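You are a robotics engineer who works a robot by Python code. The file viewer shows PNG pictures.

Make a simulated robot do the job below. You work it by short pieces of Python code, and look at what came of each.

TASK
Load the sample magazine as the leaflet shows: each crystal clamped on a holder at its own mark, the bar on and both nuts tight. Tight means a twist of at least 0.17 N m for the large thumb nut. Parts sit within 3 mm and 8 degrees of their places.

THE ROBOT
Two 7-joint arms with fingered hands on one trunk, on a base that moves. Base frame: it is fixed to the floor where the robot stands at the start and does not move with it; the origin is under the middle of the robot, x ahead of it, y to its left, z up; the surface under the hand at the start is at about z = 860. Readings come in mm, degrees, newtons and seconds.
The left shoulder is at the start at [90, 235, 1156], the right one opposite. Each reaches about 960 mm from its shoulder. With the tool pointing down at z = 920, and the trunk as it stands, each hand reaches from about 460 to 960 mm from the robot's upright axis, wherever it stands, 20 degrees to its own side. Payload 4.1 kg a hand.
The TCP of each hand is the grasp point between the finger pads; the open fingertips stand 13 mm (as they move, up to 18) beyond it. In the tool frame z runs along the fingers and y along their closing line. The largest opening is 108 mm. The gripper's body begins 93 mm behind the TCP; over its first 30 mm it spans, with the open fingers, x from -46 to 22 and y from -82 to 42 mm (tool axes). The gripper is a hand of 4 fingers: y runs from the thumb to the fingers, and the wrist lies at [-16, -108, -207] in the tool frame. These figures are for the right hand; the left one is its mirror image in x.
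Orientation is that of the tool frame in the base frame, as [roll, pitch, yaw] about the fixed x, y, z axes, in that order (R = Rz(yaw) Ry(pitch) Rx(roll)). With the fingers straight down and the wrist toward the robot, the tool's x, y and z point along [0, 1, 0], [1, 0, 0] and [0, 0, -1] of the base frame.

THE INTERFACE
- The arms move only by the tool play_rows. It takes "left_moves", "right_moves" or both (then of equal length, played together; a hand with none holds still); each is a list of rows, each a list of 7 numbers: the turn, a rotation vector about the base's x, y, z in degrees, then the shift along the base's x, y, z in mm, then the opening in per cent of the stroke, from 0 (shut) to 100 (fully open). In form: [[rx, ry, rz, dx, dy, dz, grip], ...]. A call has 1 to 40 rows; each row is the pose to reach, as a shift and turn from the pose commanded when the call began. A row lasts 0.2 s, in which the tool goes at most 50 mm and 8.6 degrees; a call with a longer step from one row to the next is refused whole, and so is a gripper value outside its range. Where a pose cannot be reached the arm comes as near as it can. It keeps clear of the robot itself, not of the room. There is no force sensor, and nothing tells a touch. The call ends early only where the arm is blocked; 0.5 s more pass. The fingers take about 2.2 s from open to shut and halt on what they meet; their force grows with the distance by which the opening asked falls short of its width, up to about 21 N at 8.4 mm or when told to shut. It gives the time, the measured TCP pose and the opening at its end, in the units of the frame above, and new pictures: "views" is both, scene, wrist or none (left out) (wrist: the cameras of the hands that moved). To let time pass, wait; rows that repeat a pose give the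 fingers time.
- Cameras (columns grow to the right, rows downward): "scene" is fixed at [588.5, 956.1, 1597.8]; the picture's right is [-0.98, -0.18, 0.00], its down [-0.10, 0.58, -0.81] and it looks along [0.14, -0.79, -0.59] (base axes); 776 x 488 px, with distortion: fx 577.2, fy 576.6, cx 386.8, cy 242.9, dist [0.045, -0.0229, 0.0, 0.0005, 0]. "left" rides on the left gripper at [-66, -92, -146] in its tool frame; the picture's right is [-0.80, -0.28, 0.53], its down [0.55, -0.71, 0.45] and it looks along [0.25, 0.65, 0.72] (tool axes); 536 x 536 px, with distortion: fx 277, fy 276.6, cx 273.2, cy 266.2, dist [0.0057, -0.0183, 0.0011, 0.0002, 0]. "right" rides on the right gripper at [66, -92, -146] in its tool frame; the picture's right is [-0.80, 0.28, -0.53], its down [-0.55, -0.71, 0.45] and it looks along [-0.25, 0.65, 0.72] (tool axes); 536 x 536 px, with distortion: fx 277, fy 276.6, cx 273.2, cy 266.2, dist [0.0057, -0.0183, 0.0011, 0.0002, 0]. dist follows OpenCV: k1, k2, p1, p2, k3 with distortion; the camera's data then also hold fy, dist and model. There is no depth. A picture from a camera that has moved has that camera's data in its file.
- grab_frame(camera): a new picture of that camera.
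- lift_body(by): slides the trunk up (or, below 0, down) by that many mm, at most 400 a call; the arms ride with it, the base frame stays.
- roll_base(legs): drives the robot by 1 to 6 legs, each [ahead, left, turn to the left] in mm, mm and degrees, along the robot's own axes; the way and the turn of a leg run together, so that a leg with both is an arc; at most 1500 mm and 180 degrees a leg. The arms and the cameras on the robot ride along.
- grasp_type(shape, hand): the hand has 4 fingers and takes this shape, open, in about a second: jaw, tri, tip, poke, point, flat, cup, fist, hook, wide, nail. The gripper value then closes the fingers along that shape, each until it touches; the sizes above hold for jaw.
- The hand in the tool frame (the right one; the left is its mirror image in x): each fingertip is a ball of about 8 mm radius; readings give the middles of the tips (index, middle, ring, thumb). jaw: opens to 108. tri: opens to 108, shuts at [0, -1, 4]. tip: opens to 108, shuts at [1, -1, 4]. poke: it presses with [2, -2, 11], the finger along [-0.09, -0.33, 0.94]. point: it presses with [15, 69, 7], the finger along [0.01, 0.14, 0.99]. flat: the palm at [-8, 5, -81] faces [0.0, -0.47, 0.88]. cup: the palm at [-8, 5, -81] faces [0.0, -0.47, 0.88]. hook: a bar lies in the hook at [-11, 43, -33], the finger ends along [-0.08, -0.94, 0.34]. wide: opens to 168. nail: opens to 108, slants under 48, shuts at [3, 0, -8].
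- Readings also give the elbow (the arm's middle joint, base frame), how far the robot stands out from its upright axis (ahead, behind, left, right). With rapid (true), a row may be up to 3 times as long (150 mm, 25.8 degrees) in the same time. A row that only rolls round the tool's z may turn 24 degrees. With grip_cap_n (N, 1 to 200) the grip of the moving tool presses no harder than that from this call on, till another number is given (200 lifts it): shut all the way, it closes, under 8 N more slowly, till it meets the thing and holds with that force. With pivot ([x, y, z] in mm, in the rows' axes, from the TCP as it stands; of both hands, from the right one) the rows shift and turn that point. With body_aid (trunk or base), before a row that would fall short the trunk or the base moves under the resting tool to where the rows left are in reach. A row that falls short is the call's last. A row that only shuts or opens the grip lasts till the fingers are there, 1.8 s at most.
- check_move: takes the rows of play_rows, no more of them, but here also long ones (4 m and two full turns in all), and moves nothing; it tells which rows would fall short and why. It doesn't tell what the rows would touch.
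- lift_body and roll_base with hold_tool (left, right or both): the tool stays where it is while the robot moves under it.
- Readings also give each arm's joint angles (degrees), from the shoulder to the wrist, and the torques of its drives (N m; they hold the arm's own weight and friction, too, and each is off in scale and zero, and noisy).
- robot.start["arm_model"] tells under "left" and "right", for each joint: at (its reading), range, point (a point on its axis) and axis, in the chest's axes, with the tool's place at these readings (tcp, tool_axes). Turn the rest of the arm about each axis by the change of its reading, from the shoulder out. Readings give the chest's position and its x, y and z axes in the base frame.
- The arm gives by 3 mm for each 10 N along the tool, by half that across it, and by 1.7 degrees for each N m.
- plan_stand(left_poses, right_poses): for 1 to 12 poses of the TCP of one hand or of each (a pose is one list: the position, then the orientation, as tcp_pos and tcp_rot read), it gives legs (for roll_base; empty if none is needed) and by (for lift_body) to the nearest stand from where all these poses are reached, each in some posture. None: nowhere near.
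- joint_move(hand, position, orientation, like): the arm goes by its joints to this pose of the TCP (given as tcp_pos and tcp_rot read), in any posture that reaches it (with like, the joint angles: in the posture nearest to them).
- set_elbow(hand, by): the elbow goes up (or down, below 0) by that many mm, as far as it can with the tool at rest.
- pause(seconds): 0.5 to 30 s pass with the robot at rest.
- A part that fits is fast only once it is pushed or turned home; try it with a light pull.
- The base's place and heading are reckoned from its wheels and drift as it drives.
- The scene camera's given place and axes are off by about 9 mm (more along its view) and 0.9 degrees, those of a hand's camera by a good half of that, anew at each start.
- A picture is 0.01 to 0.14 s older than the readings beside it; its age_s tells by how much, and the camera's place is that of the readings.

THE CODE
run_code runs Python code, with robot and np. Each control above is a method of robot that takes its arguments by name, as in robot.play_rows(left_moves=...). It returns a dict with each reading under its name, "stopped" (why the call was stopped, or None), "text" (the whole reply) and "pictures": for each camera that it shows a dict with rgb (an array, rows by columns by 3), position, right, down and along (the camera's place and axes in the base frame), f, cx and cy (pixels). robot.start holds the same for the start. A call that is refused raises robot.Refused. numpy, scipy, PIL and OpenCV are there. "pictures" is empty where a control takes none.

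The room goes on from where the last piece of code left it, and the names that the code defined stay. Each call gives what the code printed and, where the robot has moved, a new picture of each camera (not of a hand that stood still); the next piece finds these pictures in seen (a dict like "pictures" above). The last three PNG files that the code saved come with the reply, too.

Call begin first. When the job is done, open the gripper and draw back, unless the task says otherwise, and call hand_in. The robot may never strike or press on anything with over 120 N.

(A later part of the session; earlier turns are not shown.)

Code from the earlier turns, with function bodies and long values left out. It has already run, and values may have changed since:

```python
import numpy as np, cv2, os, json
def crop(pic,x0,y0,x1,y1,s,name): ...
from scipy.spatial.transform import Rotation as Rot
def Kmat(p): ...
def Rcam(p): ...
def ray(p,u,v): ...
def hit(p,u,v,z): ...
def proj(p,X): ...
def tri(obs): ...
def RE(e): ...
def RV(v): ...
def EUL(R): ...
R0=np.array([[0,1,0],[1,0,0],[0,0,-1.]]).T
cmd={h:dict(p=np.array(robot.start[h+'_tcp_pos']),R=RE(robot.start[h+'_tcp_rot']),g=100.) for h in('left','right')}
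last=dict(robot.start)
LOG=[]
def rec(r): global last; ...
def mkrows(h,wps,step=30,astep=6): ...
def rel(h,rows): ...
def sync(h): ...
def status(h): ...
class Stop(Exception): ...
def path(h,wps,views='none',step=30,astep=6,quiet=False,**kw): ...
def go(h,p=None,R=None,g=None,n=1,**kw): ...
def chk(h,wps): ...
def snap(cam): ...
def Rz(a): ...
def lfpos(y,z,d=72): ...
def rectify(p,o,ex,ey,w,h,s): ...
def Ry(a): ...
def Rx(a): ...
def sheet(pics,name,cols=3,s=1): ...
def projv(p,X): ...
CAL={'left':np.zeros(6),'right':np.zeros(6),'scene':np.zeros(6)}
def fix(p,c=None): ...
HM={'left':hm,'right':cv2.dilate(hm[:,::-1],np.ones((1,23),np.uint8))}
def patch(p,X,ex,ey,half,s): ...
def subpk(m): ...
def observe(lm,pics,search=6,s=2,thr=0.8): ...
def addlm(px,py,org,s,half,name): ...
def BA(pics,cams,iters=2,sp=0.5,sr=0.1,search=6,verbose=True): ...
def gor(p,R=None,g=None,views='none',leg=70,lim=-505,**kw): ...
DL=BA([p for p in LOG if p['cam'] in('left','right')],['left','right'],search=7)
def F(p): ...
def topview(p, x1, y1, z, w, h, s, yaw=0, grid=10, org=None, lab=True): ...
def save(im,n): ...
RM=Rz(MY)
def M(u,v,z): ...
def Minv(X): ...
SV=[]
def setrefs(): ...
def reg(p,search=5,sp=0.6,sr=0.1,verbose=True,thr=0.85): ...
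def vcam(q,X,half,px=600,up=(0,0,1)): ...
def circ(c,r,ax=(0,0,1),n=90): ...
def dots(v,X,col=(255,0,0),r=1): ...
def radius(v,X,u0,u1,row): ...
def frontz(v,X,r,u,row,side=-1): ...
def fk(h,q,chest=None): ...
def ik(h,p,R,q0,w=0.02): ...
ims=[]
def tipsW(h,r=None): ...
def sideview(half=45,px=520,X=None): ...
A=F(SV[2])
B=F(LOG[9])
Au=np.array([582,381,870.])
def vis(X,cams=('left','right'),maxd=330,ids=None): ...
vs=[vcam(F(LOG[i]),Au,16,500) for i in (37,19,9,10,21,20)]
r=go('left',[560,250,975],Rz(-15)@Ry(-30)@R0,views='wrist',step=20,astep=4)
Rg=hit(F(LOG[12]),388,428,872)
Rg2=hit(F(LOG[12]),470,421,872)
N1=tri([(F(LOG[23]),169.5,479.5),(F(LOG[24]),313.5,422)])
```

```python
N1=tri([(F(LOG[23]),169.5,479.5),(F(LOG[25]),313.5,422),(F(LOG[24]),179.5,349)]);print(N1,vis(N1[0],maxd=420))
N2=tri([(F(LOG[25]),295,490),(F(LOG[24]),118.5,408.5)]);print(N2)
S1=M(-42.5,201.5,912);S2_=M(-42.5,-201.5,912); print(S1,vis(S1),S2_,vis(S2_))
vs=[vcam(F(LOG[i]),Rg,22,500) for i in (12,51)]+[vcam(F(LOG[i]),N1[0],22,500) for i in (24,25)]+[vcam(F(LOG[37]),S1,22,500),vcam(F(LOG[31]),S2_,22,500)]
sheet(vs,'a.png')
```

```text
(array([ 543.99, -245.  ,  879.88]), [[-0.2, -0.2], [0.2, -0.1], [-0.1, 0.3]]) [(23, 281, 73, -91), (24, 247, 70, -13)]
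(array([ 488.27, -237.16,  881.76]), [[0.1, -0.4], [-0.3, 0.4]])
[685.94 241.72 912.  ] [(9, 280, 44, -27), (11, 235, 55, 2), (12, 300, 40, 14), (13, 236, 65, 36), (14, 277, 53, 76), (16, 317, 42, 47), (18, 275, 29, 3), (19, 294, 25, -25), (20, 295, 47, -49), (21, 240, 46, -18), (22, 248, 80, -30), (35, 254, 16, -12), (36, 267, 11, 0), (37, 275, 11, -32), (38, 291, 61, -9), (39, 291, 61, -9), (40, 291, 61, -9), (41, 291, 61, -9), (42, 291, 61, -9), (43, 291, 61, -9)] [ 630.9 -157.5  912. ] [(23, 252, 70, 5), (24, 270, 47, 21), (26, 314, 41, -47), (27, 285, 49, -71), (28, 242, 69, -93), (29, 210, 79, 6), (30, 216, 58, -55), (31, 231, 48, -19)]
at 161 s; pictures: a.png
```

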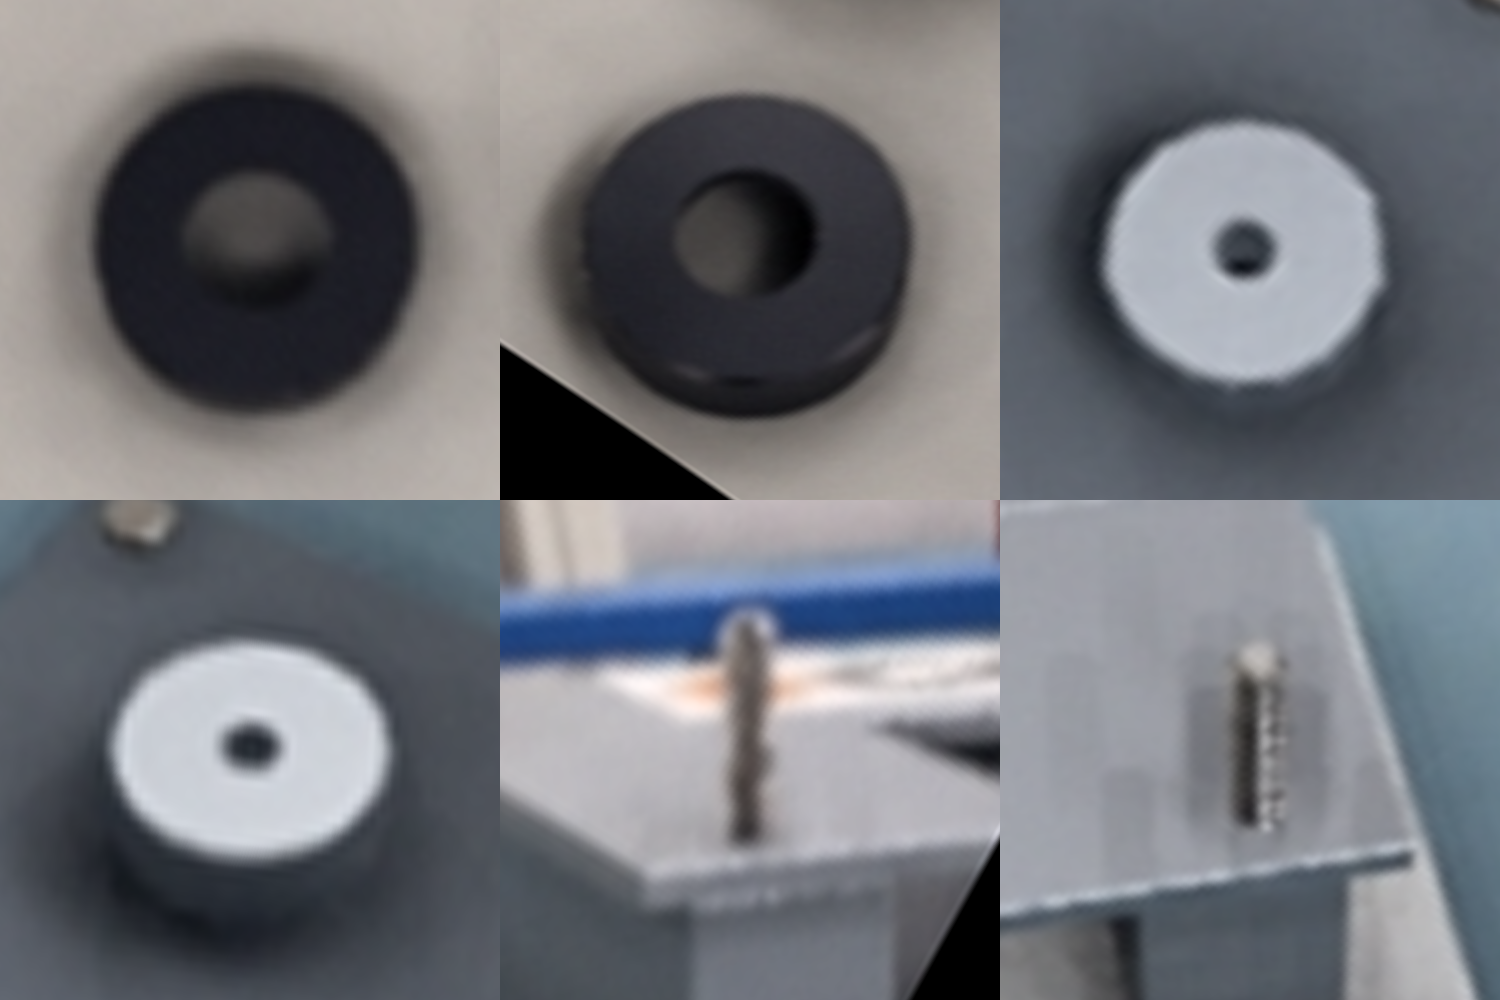

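```python
MNT={}
for h in('left','right'):
    ps=[q for q in LOG if q['cam']==h]
    t=np.array([q['tR'].T@(q['position']-q['tp']) for q in ps]); Rs=Rot.from_matrix([q['tR'].T@Rcam(q) for q in ps])
    print(h,t.mean(0),t.std(0),(Rs.mean().inv()*Rs).as_rotvec(degrees=True).std(0))
    MNT[h]=(t.mean(0),Rs.mean().as_matrix())
def tcp_of(p):
    h=p['cam']; q=F(p); t,Rm=MNT[h]; c=CAL[h]
    Rc=Rm@RV(c[3:]); tc=t+Rm@c[:3]
    R=Rcam(q)@Rc.T; return q['position']-R@tc,R
for p in LOG:
    if p['id'] in DL and p['id']%3==0:
        a,B=tcp_of(p); print(p['id'],p['cam'],a-p['tp'],Rot.from_matrix(B@p['tR'].T).as_rotvec(degrees=True))
r=go('left',[580,120,990],R0,views='wrist',step=20,astep=4); T1=r['pictures']['left']; reg(T1)
save(np.vstack([topview(F(LOG[12]),580,260,884.8,150,70,5),topview(F(T1),580,260,884.8,150,70,5)]),'a.png')
save(np.vstack([topview(F(p),580,260,884.8,380,150,4) for p in (T1,LOG[26])]),'b.png')
```

```text
left [ -66.3   -92.46 -146.6 ] [0.69 0.85 0.79] [0.06 0.07 0.1 ]
right [  65.53  -92.22 -146.49] [0.93 0.6  0.69] [0.09 0.09 0.07]
3 left [ 0.93  0.3  -0.94] [-0.05 -0.03  0.01]
6 left [-0.23  0.52  0.06] [ 0.1  -0.06 -0.04]
9 left [0.14 0.04 1.4 ] [ 0.06  0.05 -0.05]
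12 left [-0.13  0.14  0.54] [-0.03 -0.02 -0.07]
15 left [ 1.11 -0.38 -1.51] [-0.02  0.06 -0.03]
18 left [ 0.47 -0.26 -0.88] [0.11 0.05 0.09]
21 left [-0.12  0.19  1.19] [-0.05  0.09 -0.12]
24 right [ 0.42 -0.24 -0.81] [-0.05 -0.11 -0.03]
27 right [ 0.63 -0.17  0.26] [-0.16 -0.12  0.11]
30 right [ 1.42  0.08 -0.11] [ 0.05 -0.2   0.14]
36 left [ 1.   -0.61  0.88] [ 0.08 -0.1   0.23]
51 left [ 1.42 -0.92  0.63] [ 0.02 -0.08 -0.02]
left t 163.2 p [578.8 120.1 992.1] err [-1.2  0.1  2.1] rerr [-0.1 -0.1  0. ] open 11.4 q [108.7, 62.0, -107.1, 135.3, 55.9, -66.0, 107.0]
reg 52 21 rms 0.08 [ 0.7   0.41 -0.04 -0.04  0.05 -0.03]
at 163 s; pictures: scene, left, a.png, b.png
```

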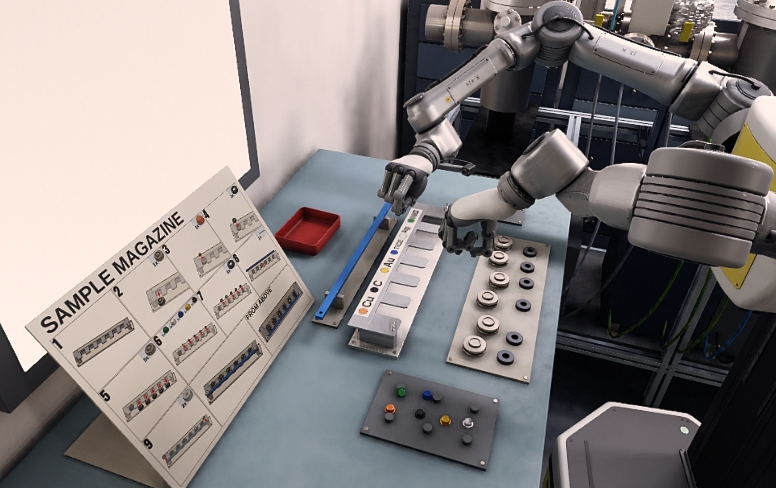

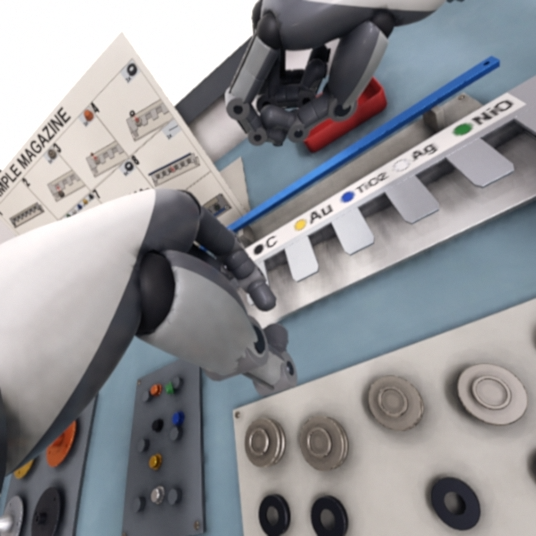

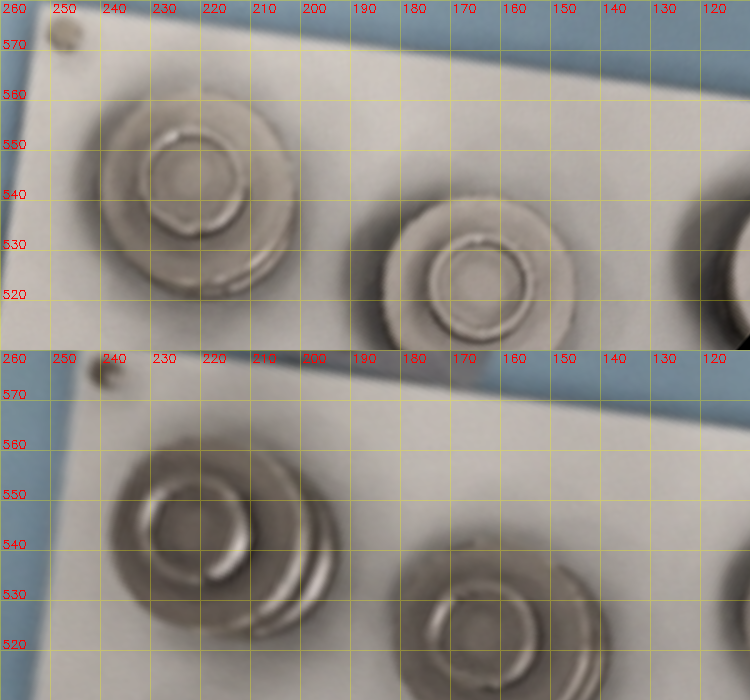

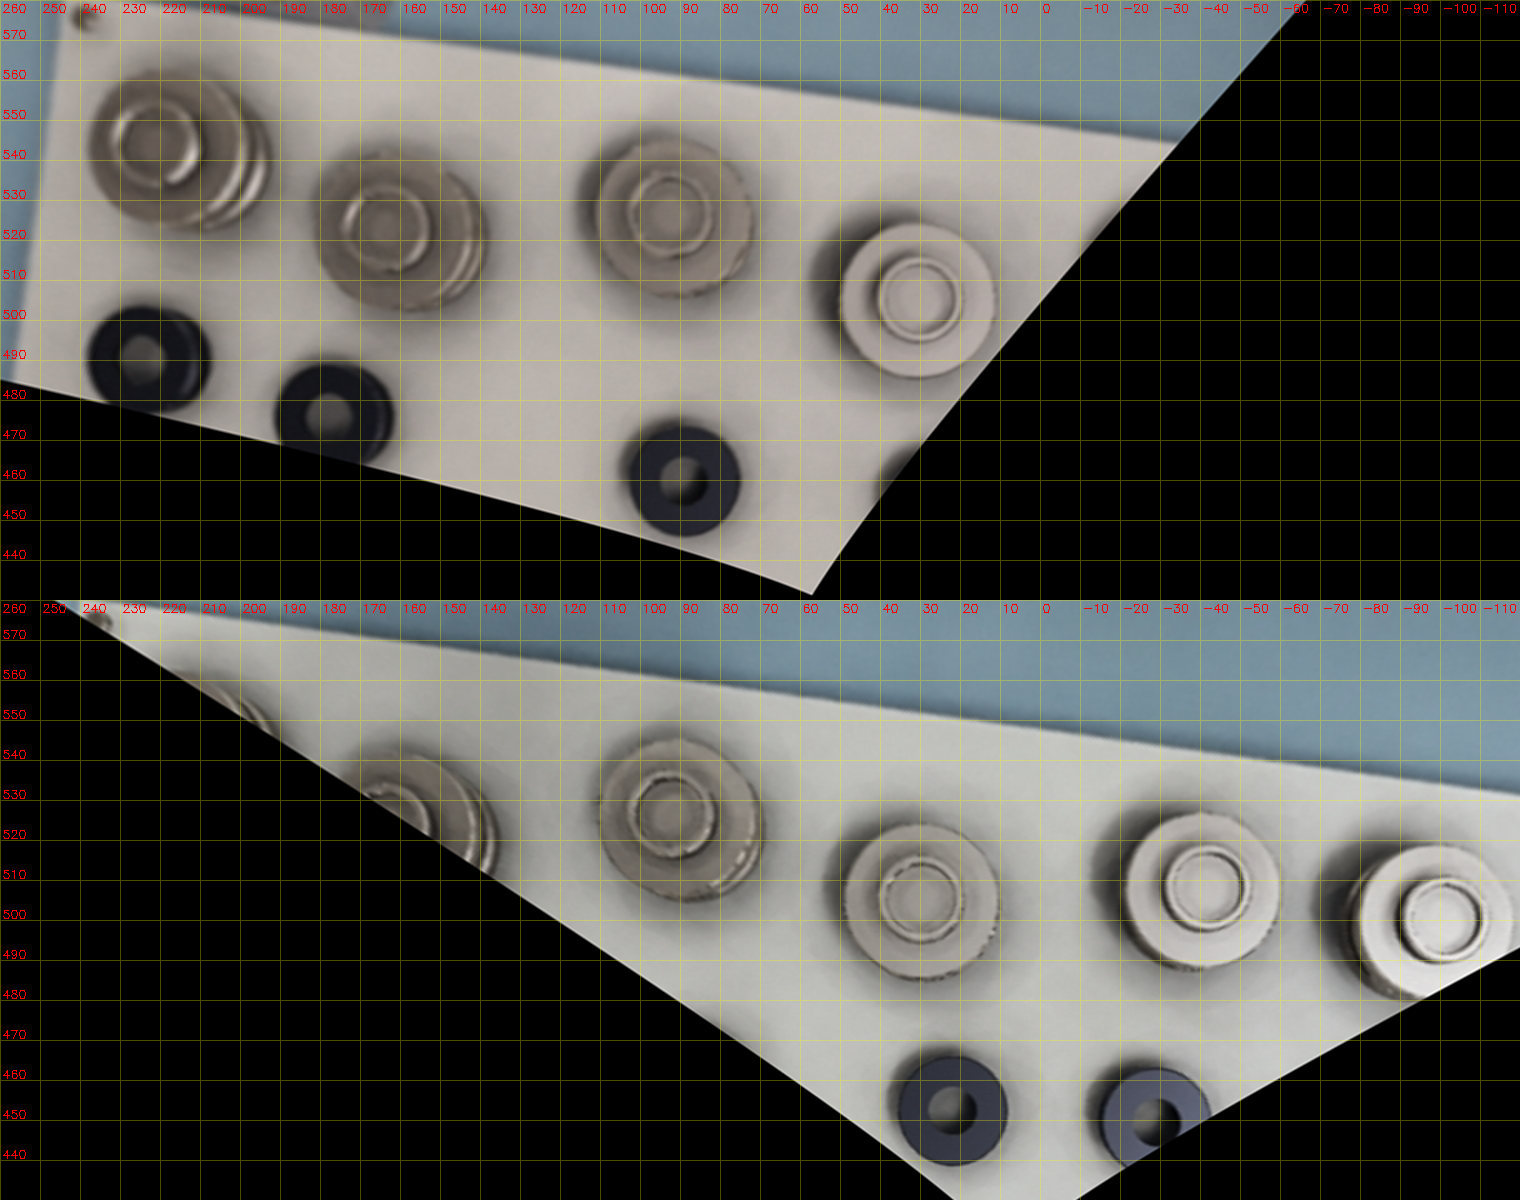

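```python
def vtcp(h,p=None,verbose=False):
    p=snap(h) if p is None else p
    reg(p,verbose=verbose); a,B=tcp_of(p); p['vp'],p['vR']=a,B; return a,B,p
def servo(h,p,R,tol=0.35,rtol=0.25,it=4,gain=1.0,verbose=True,mask=(1,1,1)):
    p=np.array(p,float); pic=None
    for i in range(it+1):
        a,B,pic=vtcp(h,pic); e=(p-a)*mask; er=Rot.from_matrix(R@B.T).as_rotvec(degrees=True)
        if verbose: print('  servo',i,'err',e,er)
        if (np.abs(e).max()<tol and np.abs(er).max()<rtol) or i==it: return a,B,pic
        if np.abs(e).max()>7: raise Stop('servo error large')
        r=go(h,cmd[h]['p']+gain*e,RV(er*(0.8 if np.abs(er).max()>=rtol*.6 else 0))@cmd[h]['R'],n=2,quiet=True); pic=None
rec(robot.grasp_type(shape='tip',hand='left')); cmd['left']['g']=100
r=rec(robot.set_elbow(hand='left',by=-100)); print(r['left_elbow'],r['left_joint angles'])
RH=RM@R0
HOLD=np.array([[544.1,221.4],[523.4,163.8],[526.6,92.6],[505.4,30.2],[508.3,-41.6],[500.4,-100.5]])
MID=np.array([0.9,-0.6,3.5])
tgt=np.array([*HOLD[0],878.6])-RH@MID
go('left',tgt+[0,0,60],RH,g=45)
go('left',g=45)
go('left',tgt+[0,0,25],step=10)
a,B,pic=servo('left',tgt+[0,0,25],RH)
print(last['left_fingertips'],last['left_opening'],last['left_elbow'])
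```

```text
[386.6, 465.6, 1229.5] [89.0, 61.6, -83.0, 135.3, 55.7, -81.0, 98.5]
left t 167.0 p [541.8 221.5 943.3] err [-2.77  1.07  1.2 ] rerr [-0.04 -0.3  -0.15] open 48.5 q [76.3, 79.6, -84.6, 142.8, 44.8, -66.3, 85.4]
left t 167.4 p [541.4 221.8 943.5] err [-3.17  1.37  1.4 ] rerr [-0.04 -0.3  -0.05] open 48.6 q [76.4, 79.6, -84.6, 142.8, 44.9, -66.3, 85.4]
left t 168.7 p [542.  221.4 906.9] err [-2.57  0.97 -0.2 ] rerr [-0.03 -0.2  -0.05] open 48.6 q [72.1, 77.5, -87.2, 141.1, 37.7, -65.1, 87.4]
  servo 0 err [ 1.53 -0.06 -0.28] [0.02 0.21 0.03]
  servo 1 err [-0.36  0.4  -0.53] [0.05 0.22 0.06]
  servo 2 err [0.52 0.58 0.5 ] [ 0.19 -0.32  0.05]
  servo 3 err [-0.67 -0.44 -0.62] [-0.34  0.03  0.06]
  servo 4 err [ 0.05  0.25 -0.48] [0.19 0.08 0.04]
[[0.4, 31.6, 4.4], [10.8, -3.7, -51.4], [27.4, -7.0, -59.8], [3.6, -32.8, 2.5]] 48.6 [294.9, 556.8, 1185.5]
at 172 s; pictures: scene, left
```

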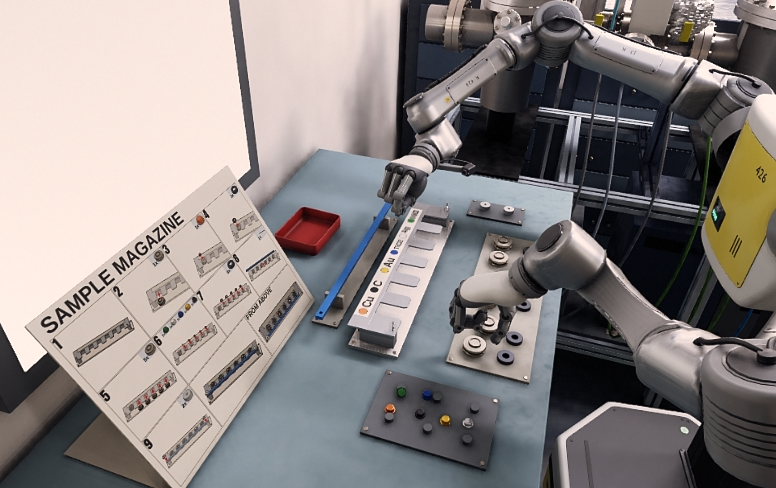

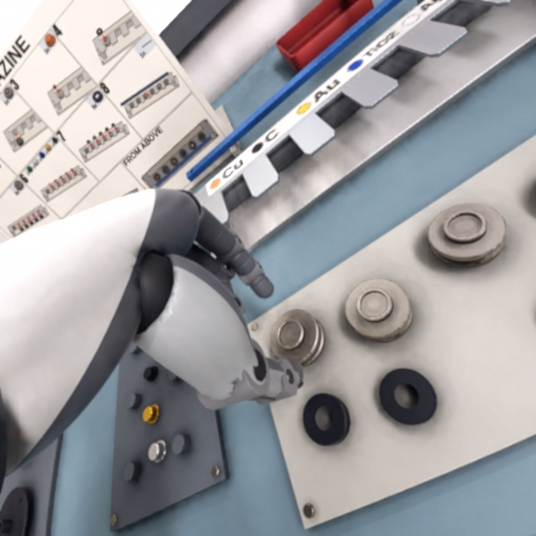

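```python
go('left',tgt+[0,0,60])
r=rec(robot.lift_body(by=130,hold_tool='both')); print(r['text'])
status('left');status('right')
```

```text
left t 172.6 p [542.5 220.8 943.7] err [-2.07  0.37  1.6 ] rerr [-0.16 -0.28 -0.2 ] open 48.6 q [76.1, 79.5, -84.6, 142.4, 44.8, -65.9, 85.3]
t: 175.2
left_tcp_pos: [543.3, 220.4, 942.9]
left_tcp_rot: [179.9, 0.2, 82.1]
left_opening: 48.6
left_shape: tip
left_fingertips: [[0.4, 31.6, 4.4], [10.8, -3.7, -51.4], [27.4, -7.0, -59.8], [3.6, -32.8, 2.5]]
left_joint angles: [61.6, 71.6, -91.2, 134.6, 22.9, -62.2, 91.2]
left_joint torques: [15.93, 9.75, 10.37, 3.39, -1.11, 0.24, 0.1]
left_elbow: [308.4, 551.0, 1251.0]
right_tcp_pos: [720.2, 49.7, 999.5]
right_tcp_rot: [134.6, -0.1, 159.9]
right_opening: 0.1
right_shape: fist
right_fingertips: [[8.9, 9.7, -17.2], [-10.0, -9.0, -63.5], [-26.9, -11.4, -67.3], [8.9, 20.5, -32.0]]
right_joint angles: [86.0, 36.5, -108.7, 65.6, -127.0, -36.8, -134.7]
right_joint torques: [33.9, 5.48, 9.82, -2.64, 1.32, -0.98, 0.04]
right_elbow: [463.7, -336.8, 1279.5]
trunk travel left (down, up): [-775.0, 165.0]
robot x, y, heading: [-0.4, 1.5, 0.1]
stands out: [761.0, 289.0, 628.0, 423.0]
chest position: [4.1, 1.7, 1266.5]
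chest axes: [[1.0, 0.0, -0.0046], [0.0, 1.0, -0.0009], [0.0046, 0.0009, 1.0]]
left t 175.2 p [543.3 220.4 942.9] err [-1.27 -0.03  0.8 ] rerr [-0.15 -0.18 -0.2 ] open 48.6 q [61.6, 71.6, -91.2, 134.6, 22.9, -62.2, 91.2]
right t 175.2 p [720.2  49.7 999.5] err [ 0.2 -0.3 -0.5] rerr [ 0.41 -0.04 -0.1 ] open 0.1 q [86.0, 36.5, -108.7, 65.6, -127.0, -36.8, -134.7]
at 175 s; pictures: scene, left
```

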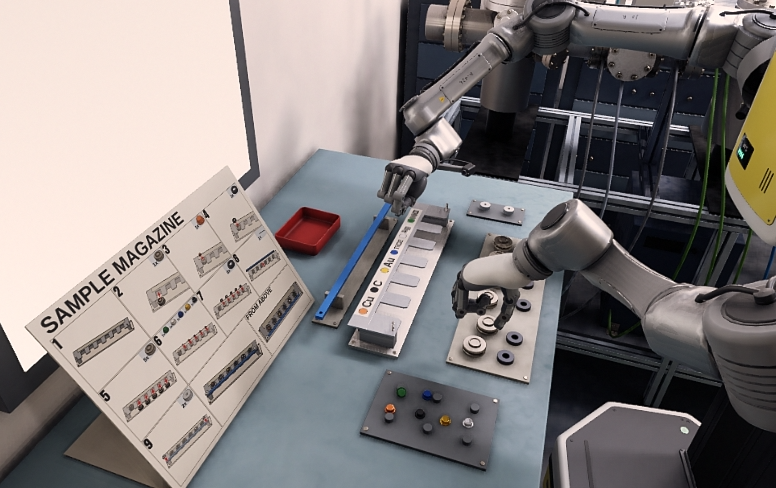

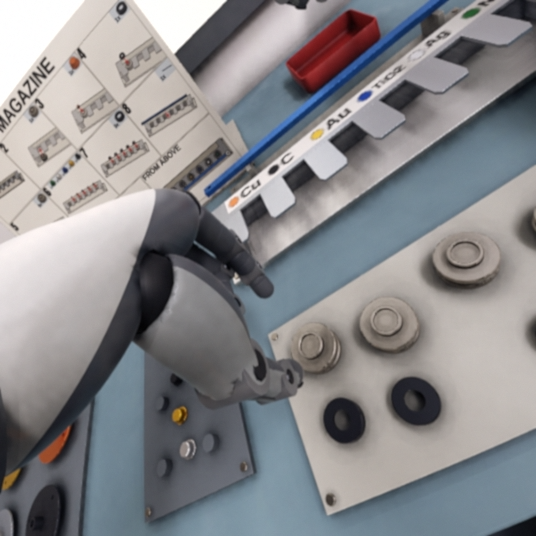

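```python
go('left',tgt+[0,0,20],step=15)
servo('left',tgt+[0,0,20],RH,tol=0.6,it=2)
go('left',cmd['left']['p']-[0,0,20],step=6)
a,B,pic=servo('left',tgt,RH,tol=0.45,rtol=0.35,it=3,gain=0.8)
def holder_model(v,c,ax=(0,0,1),n=40):
    ax=np.array(ax,float)
    for r_,dz,col in((9,0,(255,0,0)),(11,0,(255,0,0)),(20,-4.2,(0,255,0)),(20,-18.6,(0,0,255))): dots(v,circ(c+ax*dz,r_,ax,n),col)
    return v
v=vcam(F(pic),np.array([*HOLD[0],880]),50,800); holder_model(v,np.array([*HOLD[0],885])); dots(v,a+np.array(last['left_fingertips'])[[0,3]]@B.T,(255,255,0),3); save(v['rgb'],'a.png')
PRE=pic
```

```text
left t 176.3 p [542.5 221.7 903.8] err [-2.07  1.27  1.7 ] rerr [-0.15 -0.18 -0.2 ] open 48.6 q [56.9, 69.0, -91.6, 130.8, 17.6, -60.7, 92.1]
  servo 0 err [ 1.59  0.05 -0.68] [0.22 0.05 0.03]
  servo 1 err [-0.21  0.12 -0.57] [0.2  0.08 0.03]
left t 178.2 p [544.5 221.4 882.8] err [-1.66  0.93  1.38] rerr [-0.32 -0.22 -0.22] open 48.6 q [55.7, 67.4, -93.0, 128.0, 14.9, -59.3, 93.2]
  servo 0 err [-0.58  0.07  0.2 ] [0.18 0.07 0.03]
  servo 1 err [ 0.3   0.6  -0.16] [0.19 0.08 0.02]
  servo 2 err [0.26 0.07 0.03] [0.21 0.08 0.04]
at 180 s; pictures: scene, left, a.png
```

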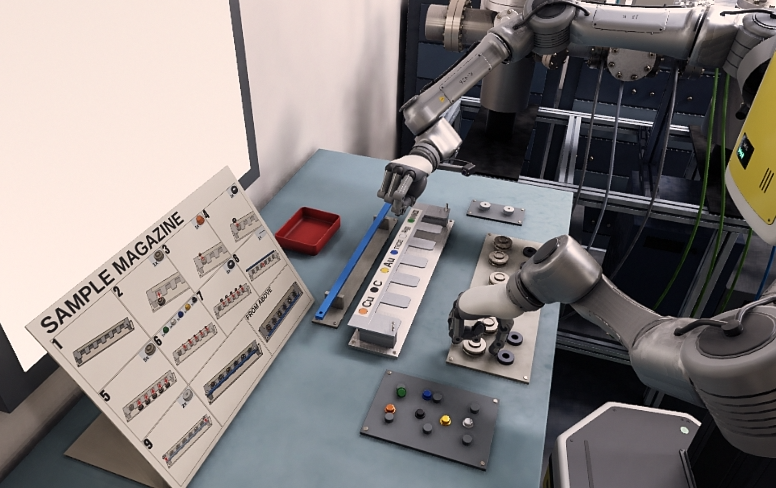

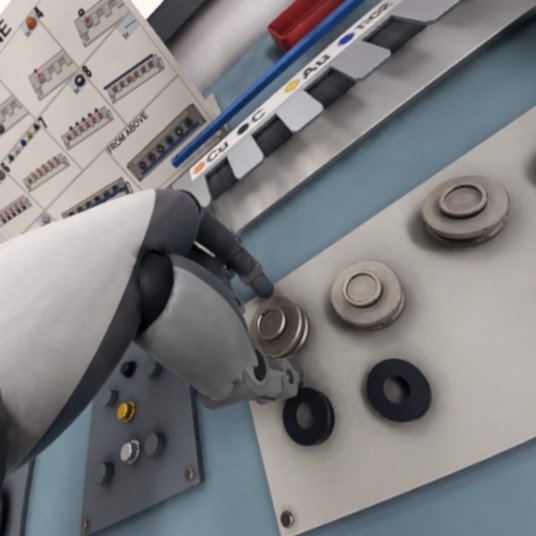

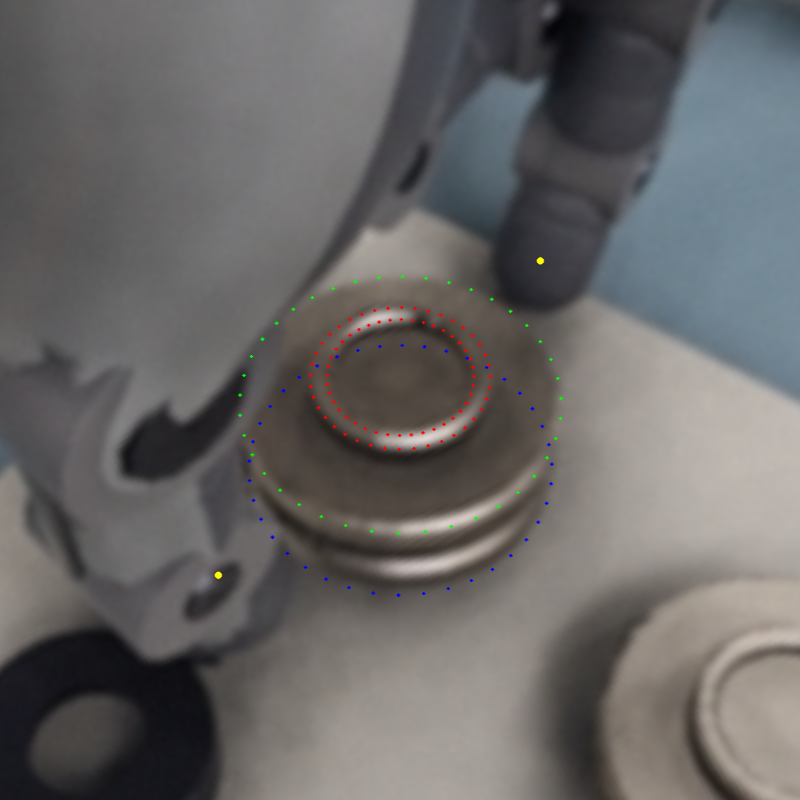

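```python
r=go('left',g=0,grip_cap_n=10,views='wrist'); print(r['left_fingertips'])
a1,B1,P1=vtcp('left',r['pictures']['left'])
go('left',cmd['left']['p']+[0,0,12],step=5)
r=go('left',cmd['left']['p']+[0,0,20],step=10,views='wrist'); print(r['left_fingertips'])
a2,B2,P2=vtcp('left',r['pictures']['left'])
hT=B.T@(np.array([*HOLD[0],885])-a); print('expected in tool',hT)
vs=[]
for aa,BB,pp in((a1,B1,P1),(a2,B2,P2)):
    c=aa+BB@hT; v=vcam(F(pp),c-[0,0,5],40,750); holder_model(v,c,-BB[:,2]); vs.append(v)
sheet(vs,'a.png',2)
```

```text
left t 180.7 p [543.7 220.3 882.4] err [-2.24 -0.71  0.94] rerr [-0.32 -0.22 -0.22] open 34.0 q [55.6, 67.5, -93.0, 128.1, 14.9, -59.3, 93.2]
[[0.1, 23.8, 3.8], [9.5, -2.3, -52.5], [26.7, -6.9, -60.9], [1.8, -27.6, 3.4]]
left t 181.8 p [544.3 221.1 894.9] err [-1.64  0.09  1.44] rerr [ 0.02  0.04 -0.23] open 33.6 q [56.8, 68.1, -92.6, 129.4, 16.7, -60.3, 92.5]
left t 182.7 p [544.6 221.  914.6] err [-1.34 -0.01  1.14] rerr [ 0.12  0.03 -0.23] open 34.3 q [58.6, 69.5, -91.7, 131.6, 19.3, -61.4, 91.6]
[[-0.6, 23.7, 4.1], [9.1, -1.7, -62.7], [26.7, -4.1, -70.9], [1.8, -27.6, 3.4]]
expected in tool [ 0.99 -0.35 -2.93]
at 183 s; pictures: scene, left, a.png
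```

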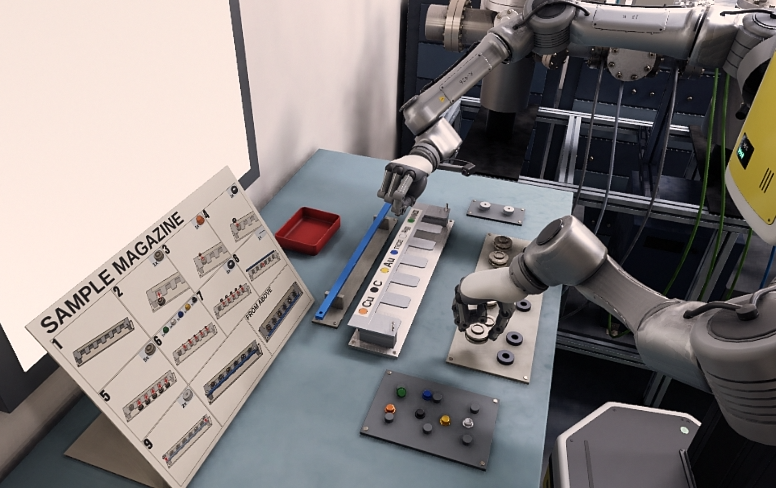

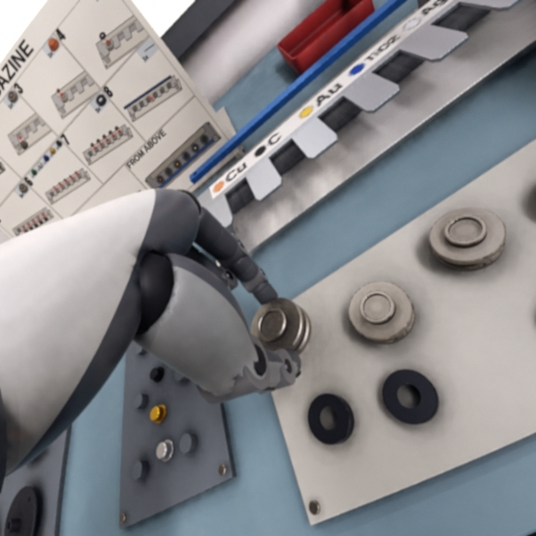

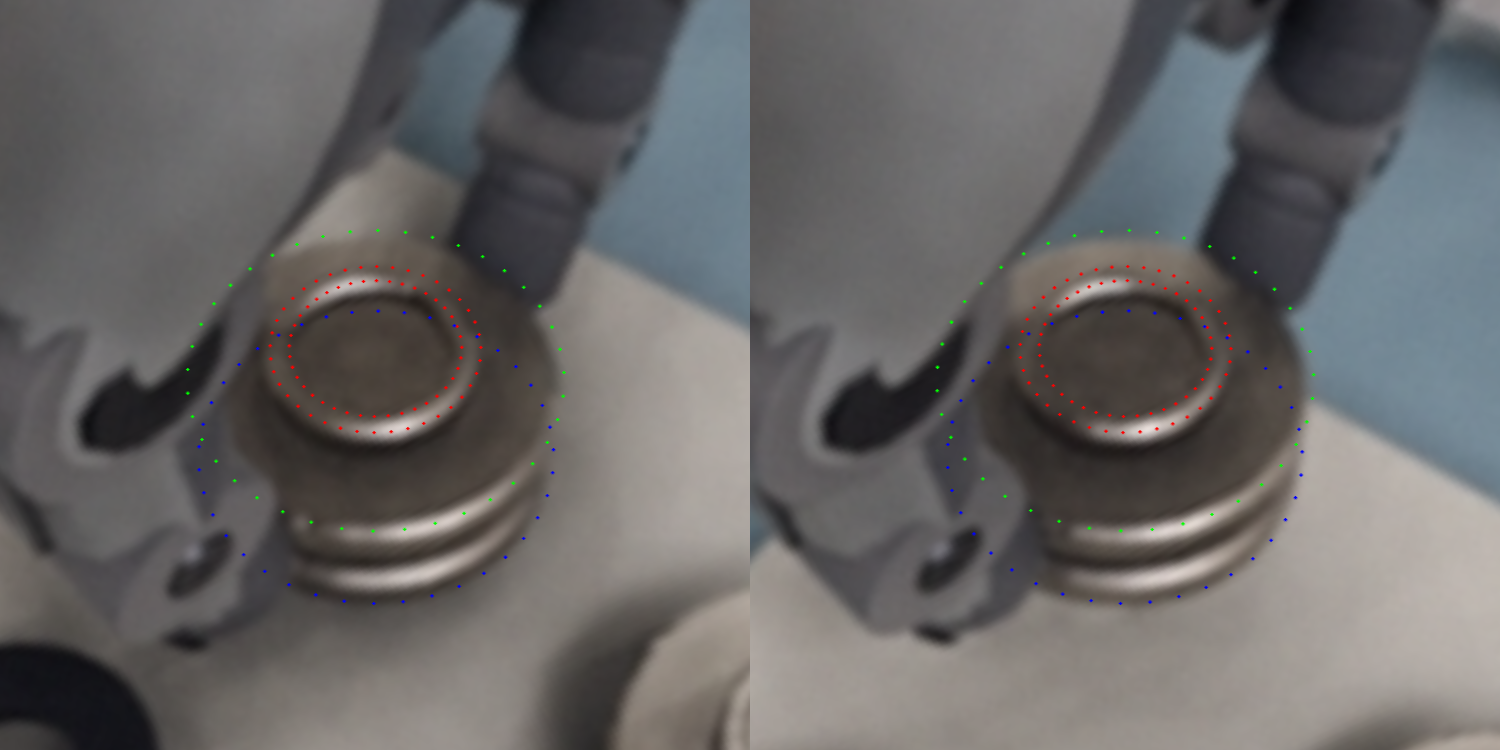

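```python
SLV=np.array([154.65,92.8,30.9,-30.9,-92.8,-154.65])
hT1=hT+[0,-1.5,0]
def hpose(u,k,hT,z=914.4,R=None): 
    R=RH if R is None else R
    return M(u,SLV[k],z)-R@hT
gor([745,70,975],Rz(70)@Ry(-45)@R0,step=15)
go('left',hpose(-80,0,hT1)+[0,0,10],step=20)
go('left',hpose(-76,0,hT1),step=8)
a,B,pic=servo('left',hpose(-76,0,hT1),RH,tol=0.4,it=3,gain=0.8)
def plate_model(v,k,z=904.4):
    P=[(0,15.5),(-44,15.5),(-50,18),(-50,30)]
    for s in(1,-1):
        for (u0,v0),(u1,v1) in zip(P[:-1],P[1:]):
            for t in np.linspace(0,1,int(max(2,np.hypot(u1-u0,v1-v0)/3))): dots(v,M(u0+(u1-u0)*t,SLV[k]+s*(v0+(v1-v0)*t),z),(0,255,255))
    return v
def both(pic,c,k,ax=(0,0,1),half=45,name='a.png',model=holder_model):
    pr=snap('right'); reg(pr); vs=[]
    for pp in(pic,pr):
        v=vcam(F(pp),c-[0,0,8],half,780); model(v,c,ax); 
        if k is not None: plate_model(v,k)
        vs.append(v)
    sheet(vs,name,2); return vs
vs=both(pic,a+B@hT1,0,-B[:,2])
```

```text
right t 184.0 p [745.2  68.8 974. ] err [ 0.2 -1.2 -1. ] rerr [0.35 0.09 0.2 ] open 0.1 q [84.0, 29.6, -109.1, 54.6, -129.6, -39.8, -130.4]
  elbow [464.9, -299.3, 1254.2] [783.0, 289.0, 624.0, 383.0]
left t 185.8 p [642.4 200.  920.7] err [-1.68  0.8  -0.77] rerr [ 0.12  0.03 -0.23] open 32.9 q [65.6, 61.1, -90.5, 115.8, 30.5, -55.8, 85.1]
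left t 186.7 p [646.6 198.7 912.6] err [-1.45  0.05  1.13] rerr [ 0.02  0.04 -0.23] open 32.7 q [64.8, 60.2, -90.5, 114.4, 29.7, -55.1, 85.0]
  servo 0 err [1.61 0.56 0.07] [-0.19 -0.1   0.04]
  servo 1 err [ 0.07 -0.17 -0.02] [-0.19 -0.06  0.03]
reg 67 6 rms 0.08 [ 0.57 -0.39  0.9  -0.03 -0.02 -0.06]
at 188 s; pictures: scene, right, left, a.png
```

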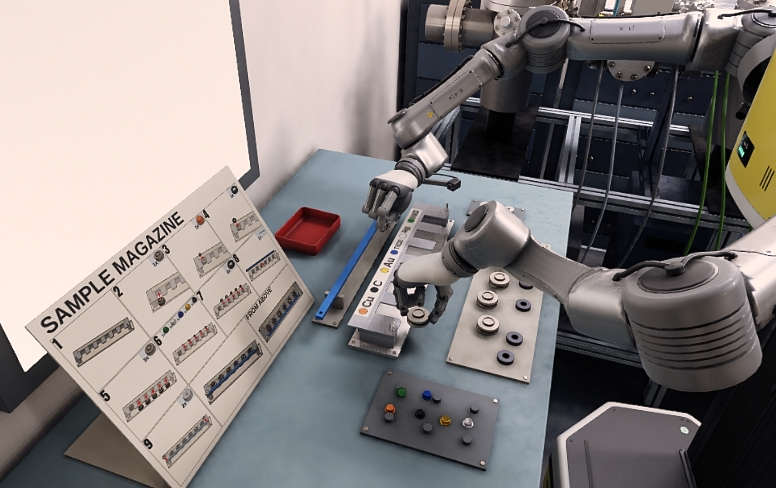

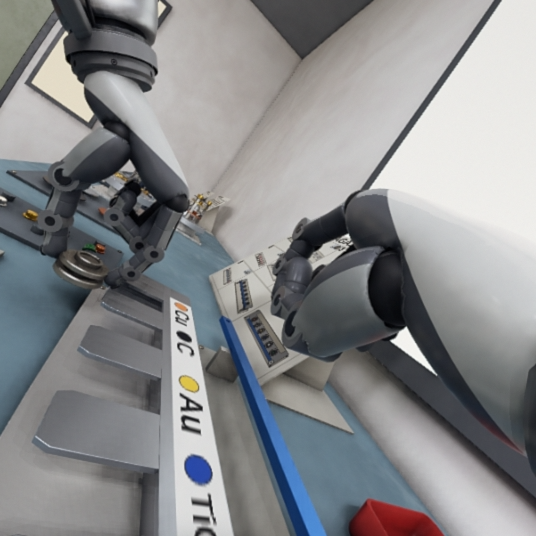

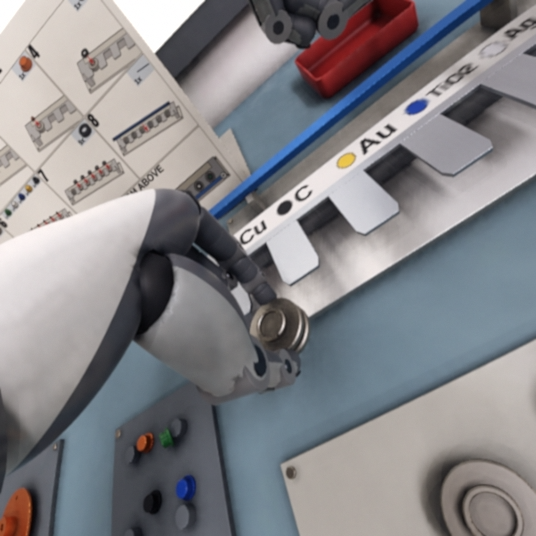

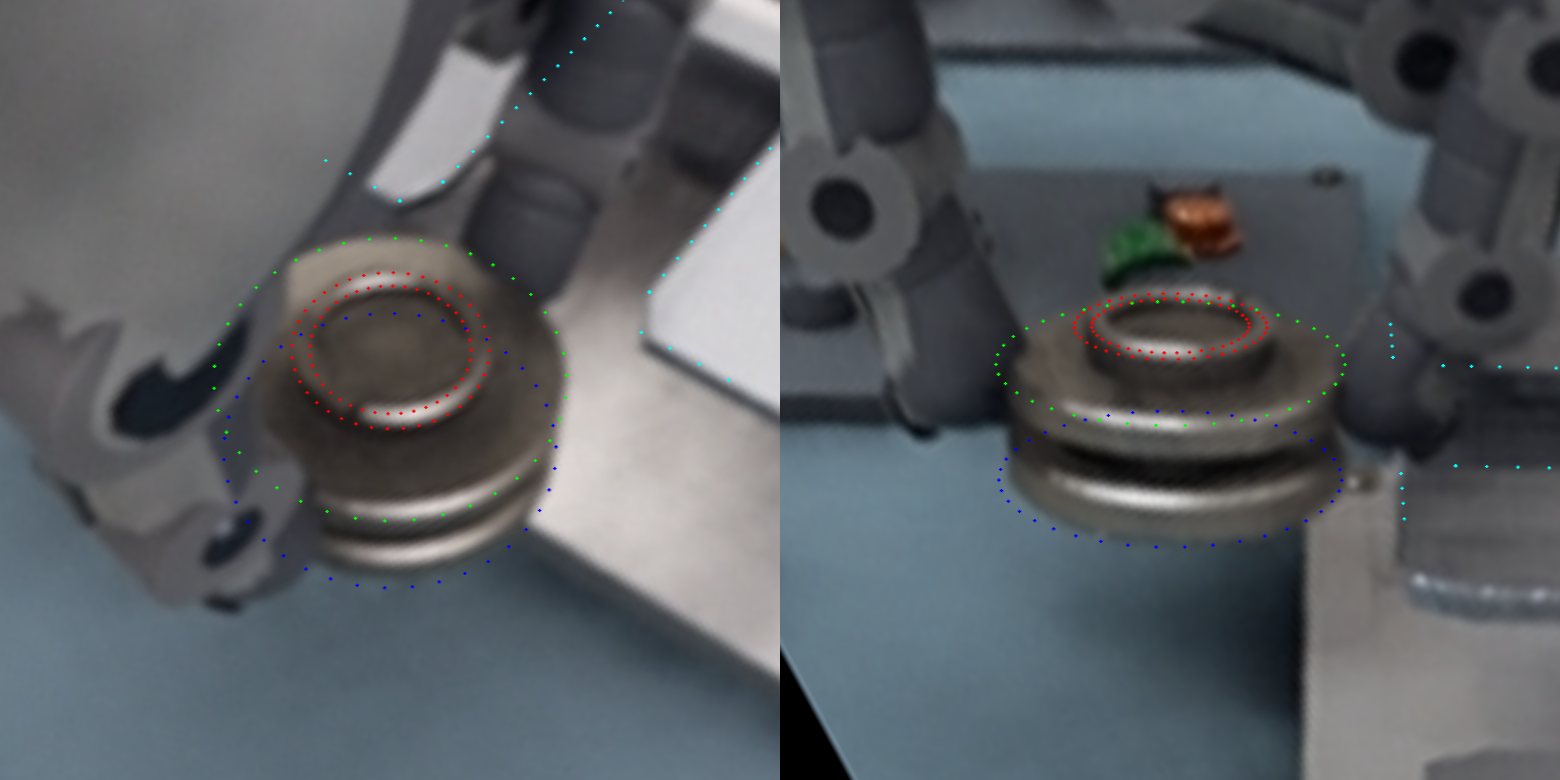

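```python
q=F(LOG[67]); X=M(-35,15.4,904.4)
v=vcam(q,X,15,750)
for dz,col in((0,(255,0,0)),(-2,(0,255,0)),(-3,(0,0,255)),(-4,(255,255,0))):
    for u in np.arange(-44,-20,2): dots(v,M(u,-15.4,904.4+dz) if False else M(u,-15.4,904.4+dz),col)
v=vcam(q,M(-35,-15.4,904.4),15,750)
for dz,col in((0,(255,0,0)),(-2,(0,255,0)),(-3,(0,0,255)),(-4,(255,255,0))):
    for u in np.arange(-44,-20,2): dots(v,M(u,-15.4,904.4+dz),col)
v2=vcam(q,M(-35,46.4,904.4),15,750)
for dz,col in((0,(255,0,0)),(-2,(0,255,0)),(-3,(0,0,255)),(-4,(255,255,0))):
    for u in np.arange(-44,-20,2): dots(v2,M(u,46.4,904.4+dz),col)
sheet([v,v2],'a.png',2)
print(tri([(vs[0],391,349),(vs[1],399,319)]), a+B@hT1)
```

```text
(array([646.79, 200.  , 914.67]), [[1.5, -5.9], [-4.6, 3.7]]) [646.29 200.05 914.43]
at 188 s; pictures: a.png
```

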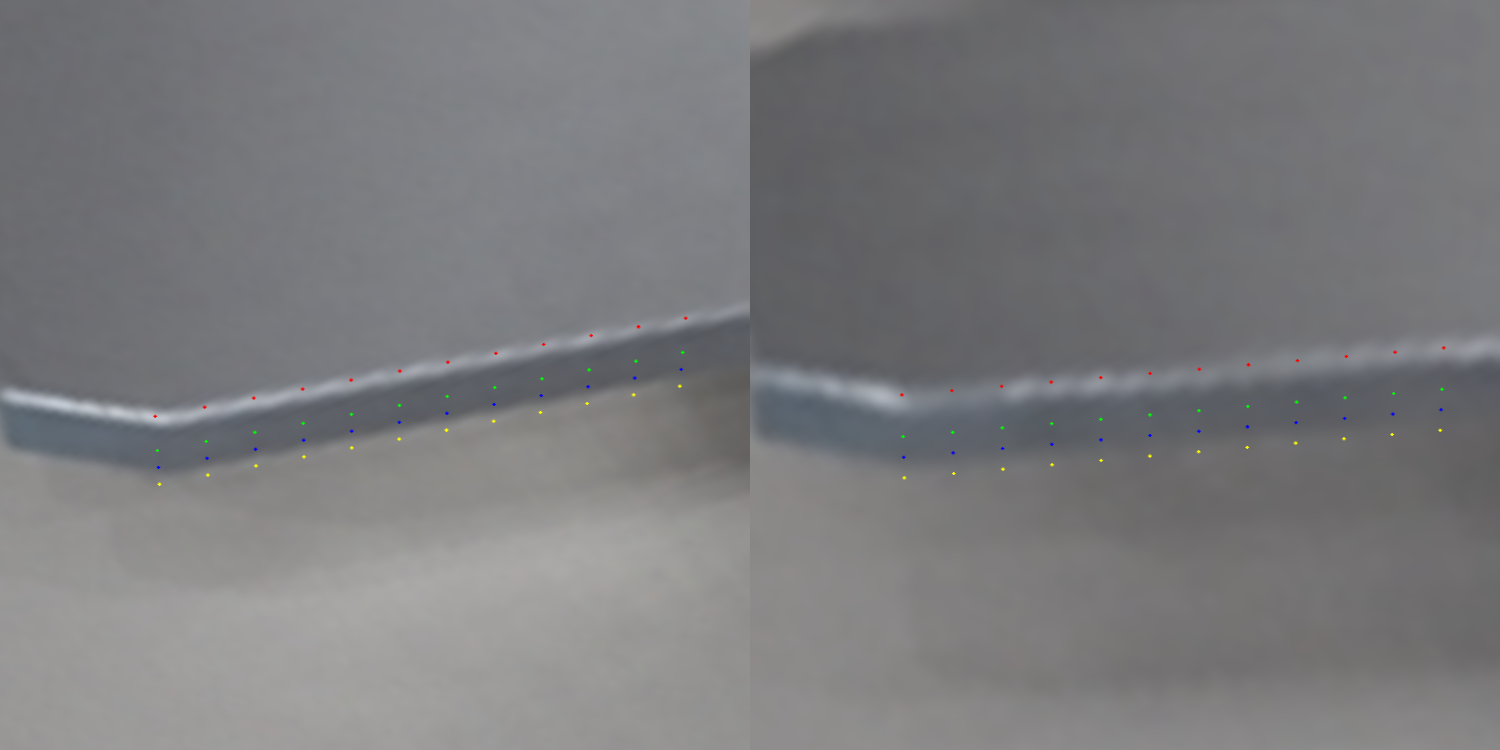

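```python
ZH=913.1
go('left',cmd['left']['p']+hpose(-62,0,hT1,ZH)-hpose(-76,0,hT1),step=3)
a,B,pic=servo('left',hpose(-62,0,hT1,ZH),RH,tol=0.3,it=3,gain=0.8)
vs=both(pic,a+B@hT1,0,-B[:,2],half=35)
```

```text
left t 189.1 p [662.4 198.  911.6] err [-0.81  0.82  1.37] rerr [ 0.17  0.12 -0.25] open 33.9 q [65.4, 58.9, -90.2, 111.4, 31.3, -53.9, 83.5]
  servo 0 err [ 0.1  -0.7  -0.96] [-0.18 -0.14  0.08]
  servo 1 err [-0.75  0.52  0.31] [ 0.35 -0.09 -0.42]
  servo 2 err [-0.08 -0.1  -0.03] [-0.19  0.26  0.07]
  servo 3 err [0.56 0.46 0.48] [-0.   -0.24  0.08]
reg 72 6 rms 0.08 [ 0.58 -0.51  0.89 -0.05 -0.01 -0.06]
at 192 s; pictures: scene, left, a.png
```

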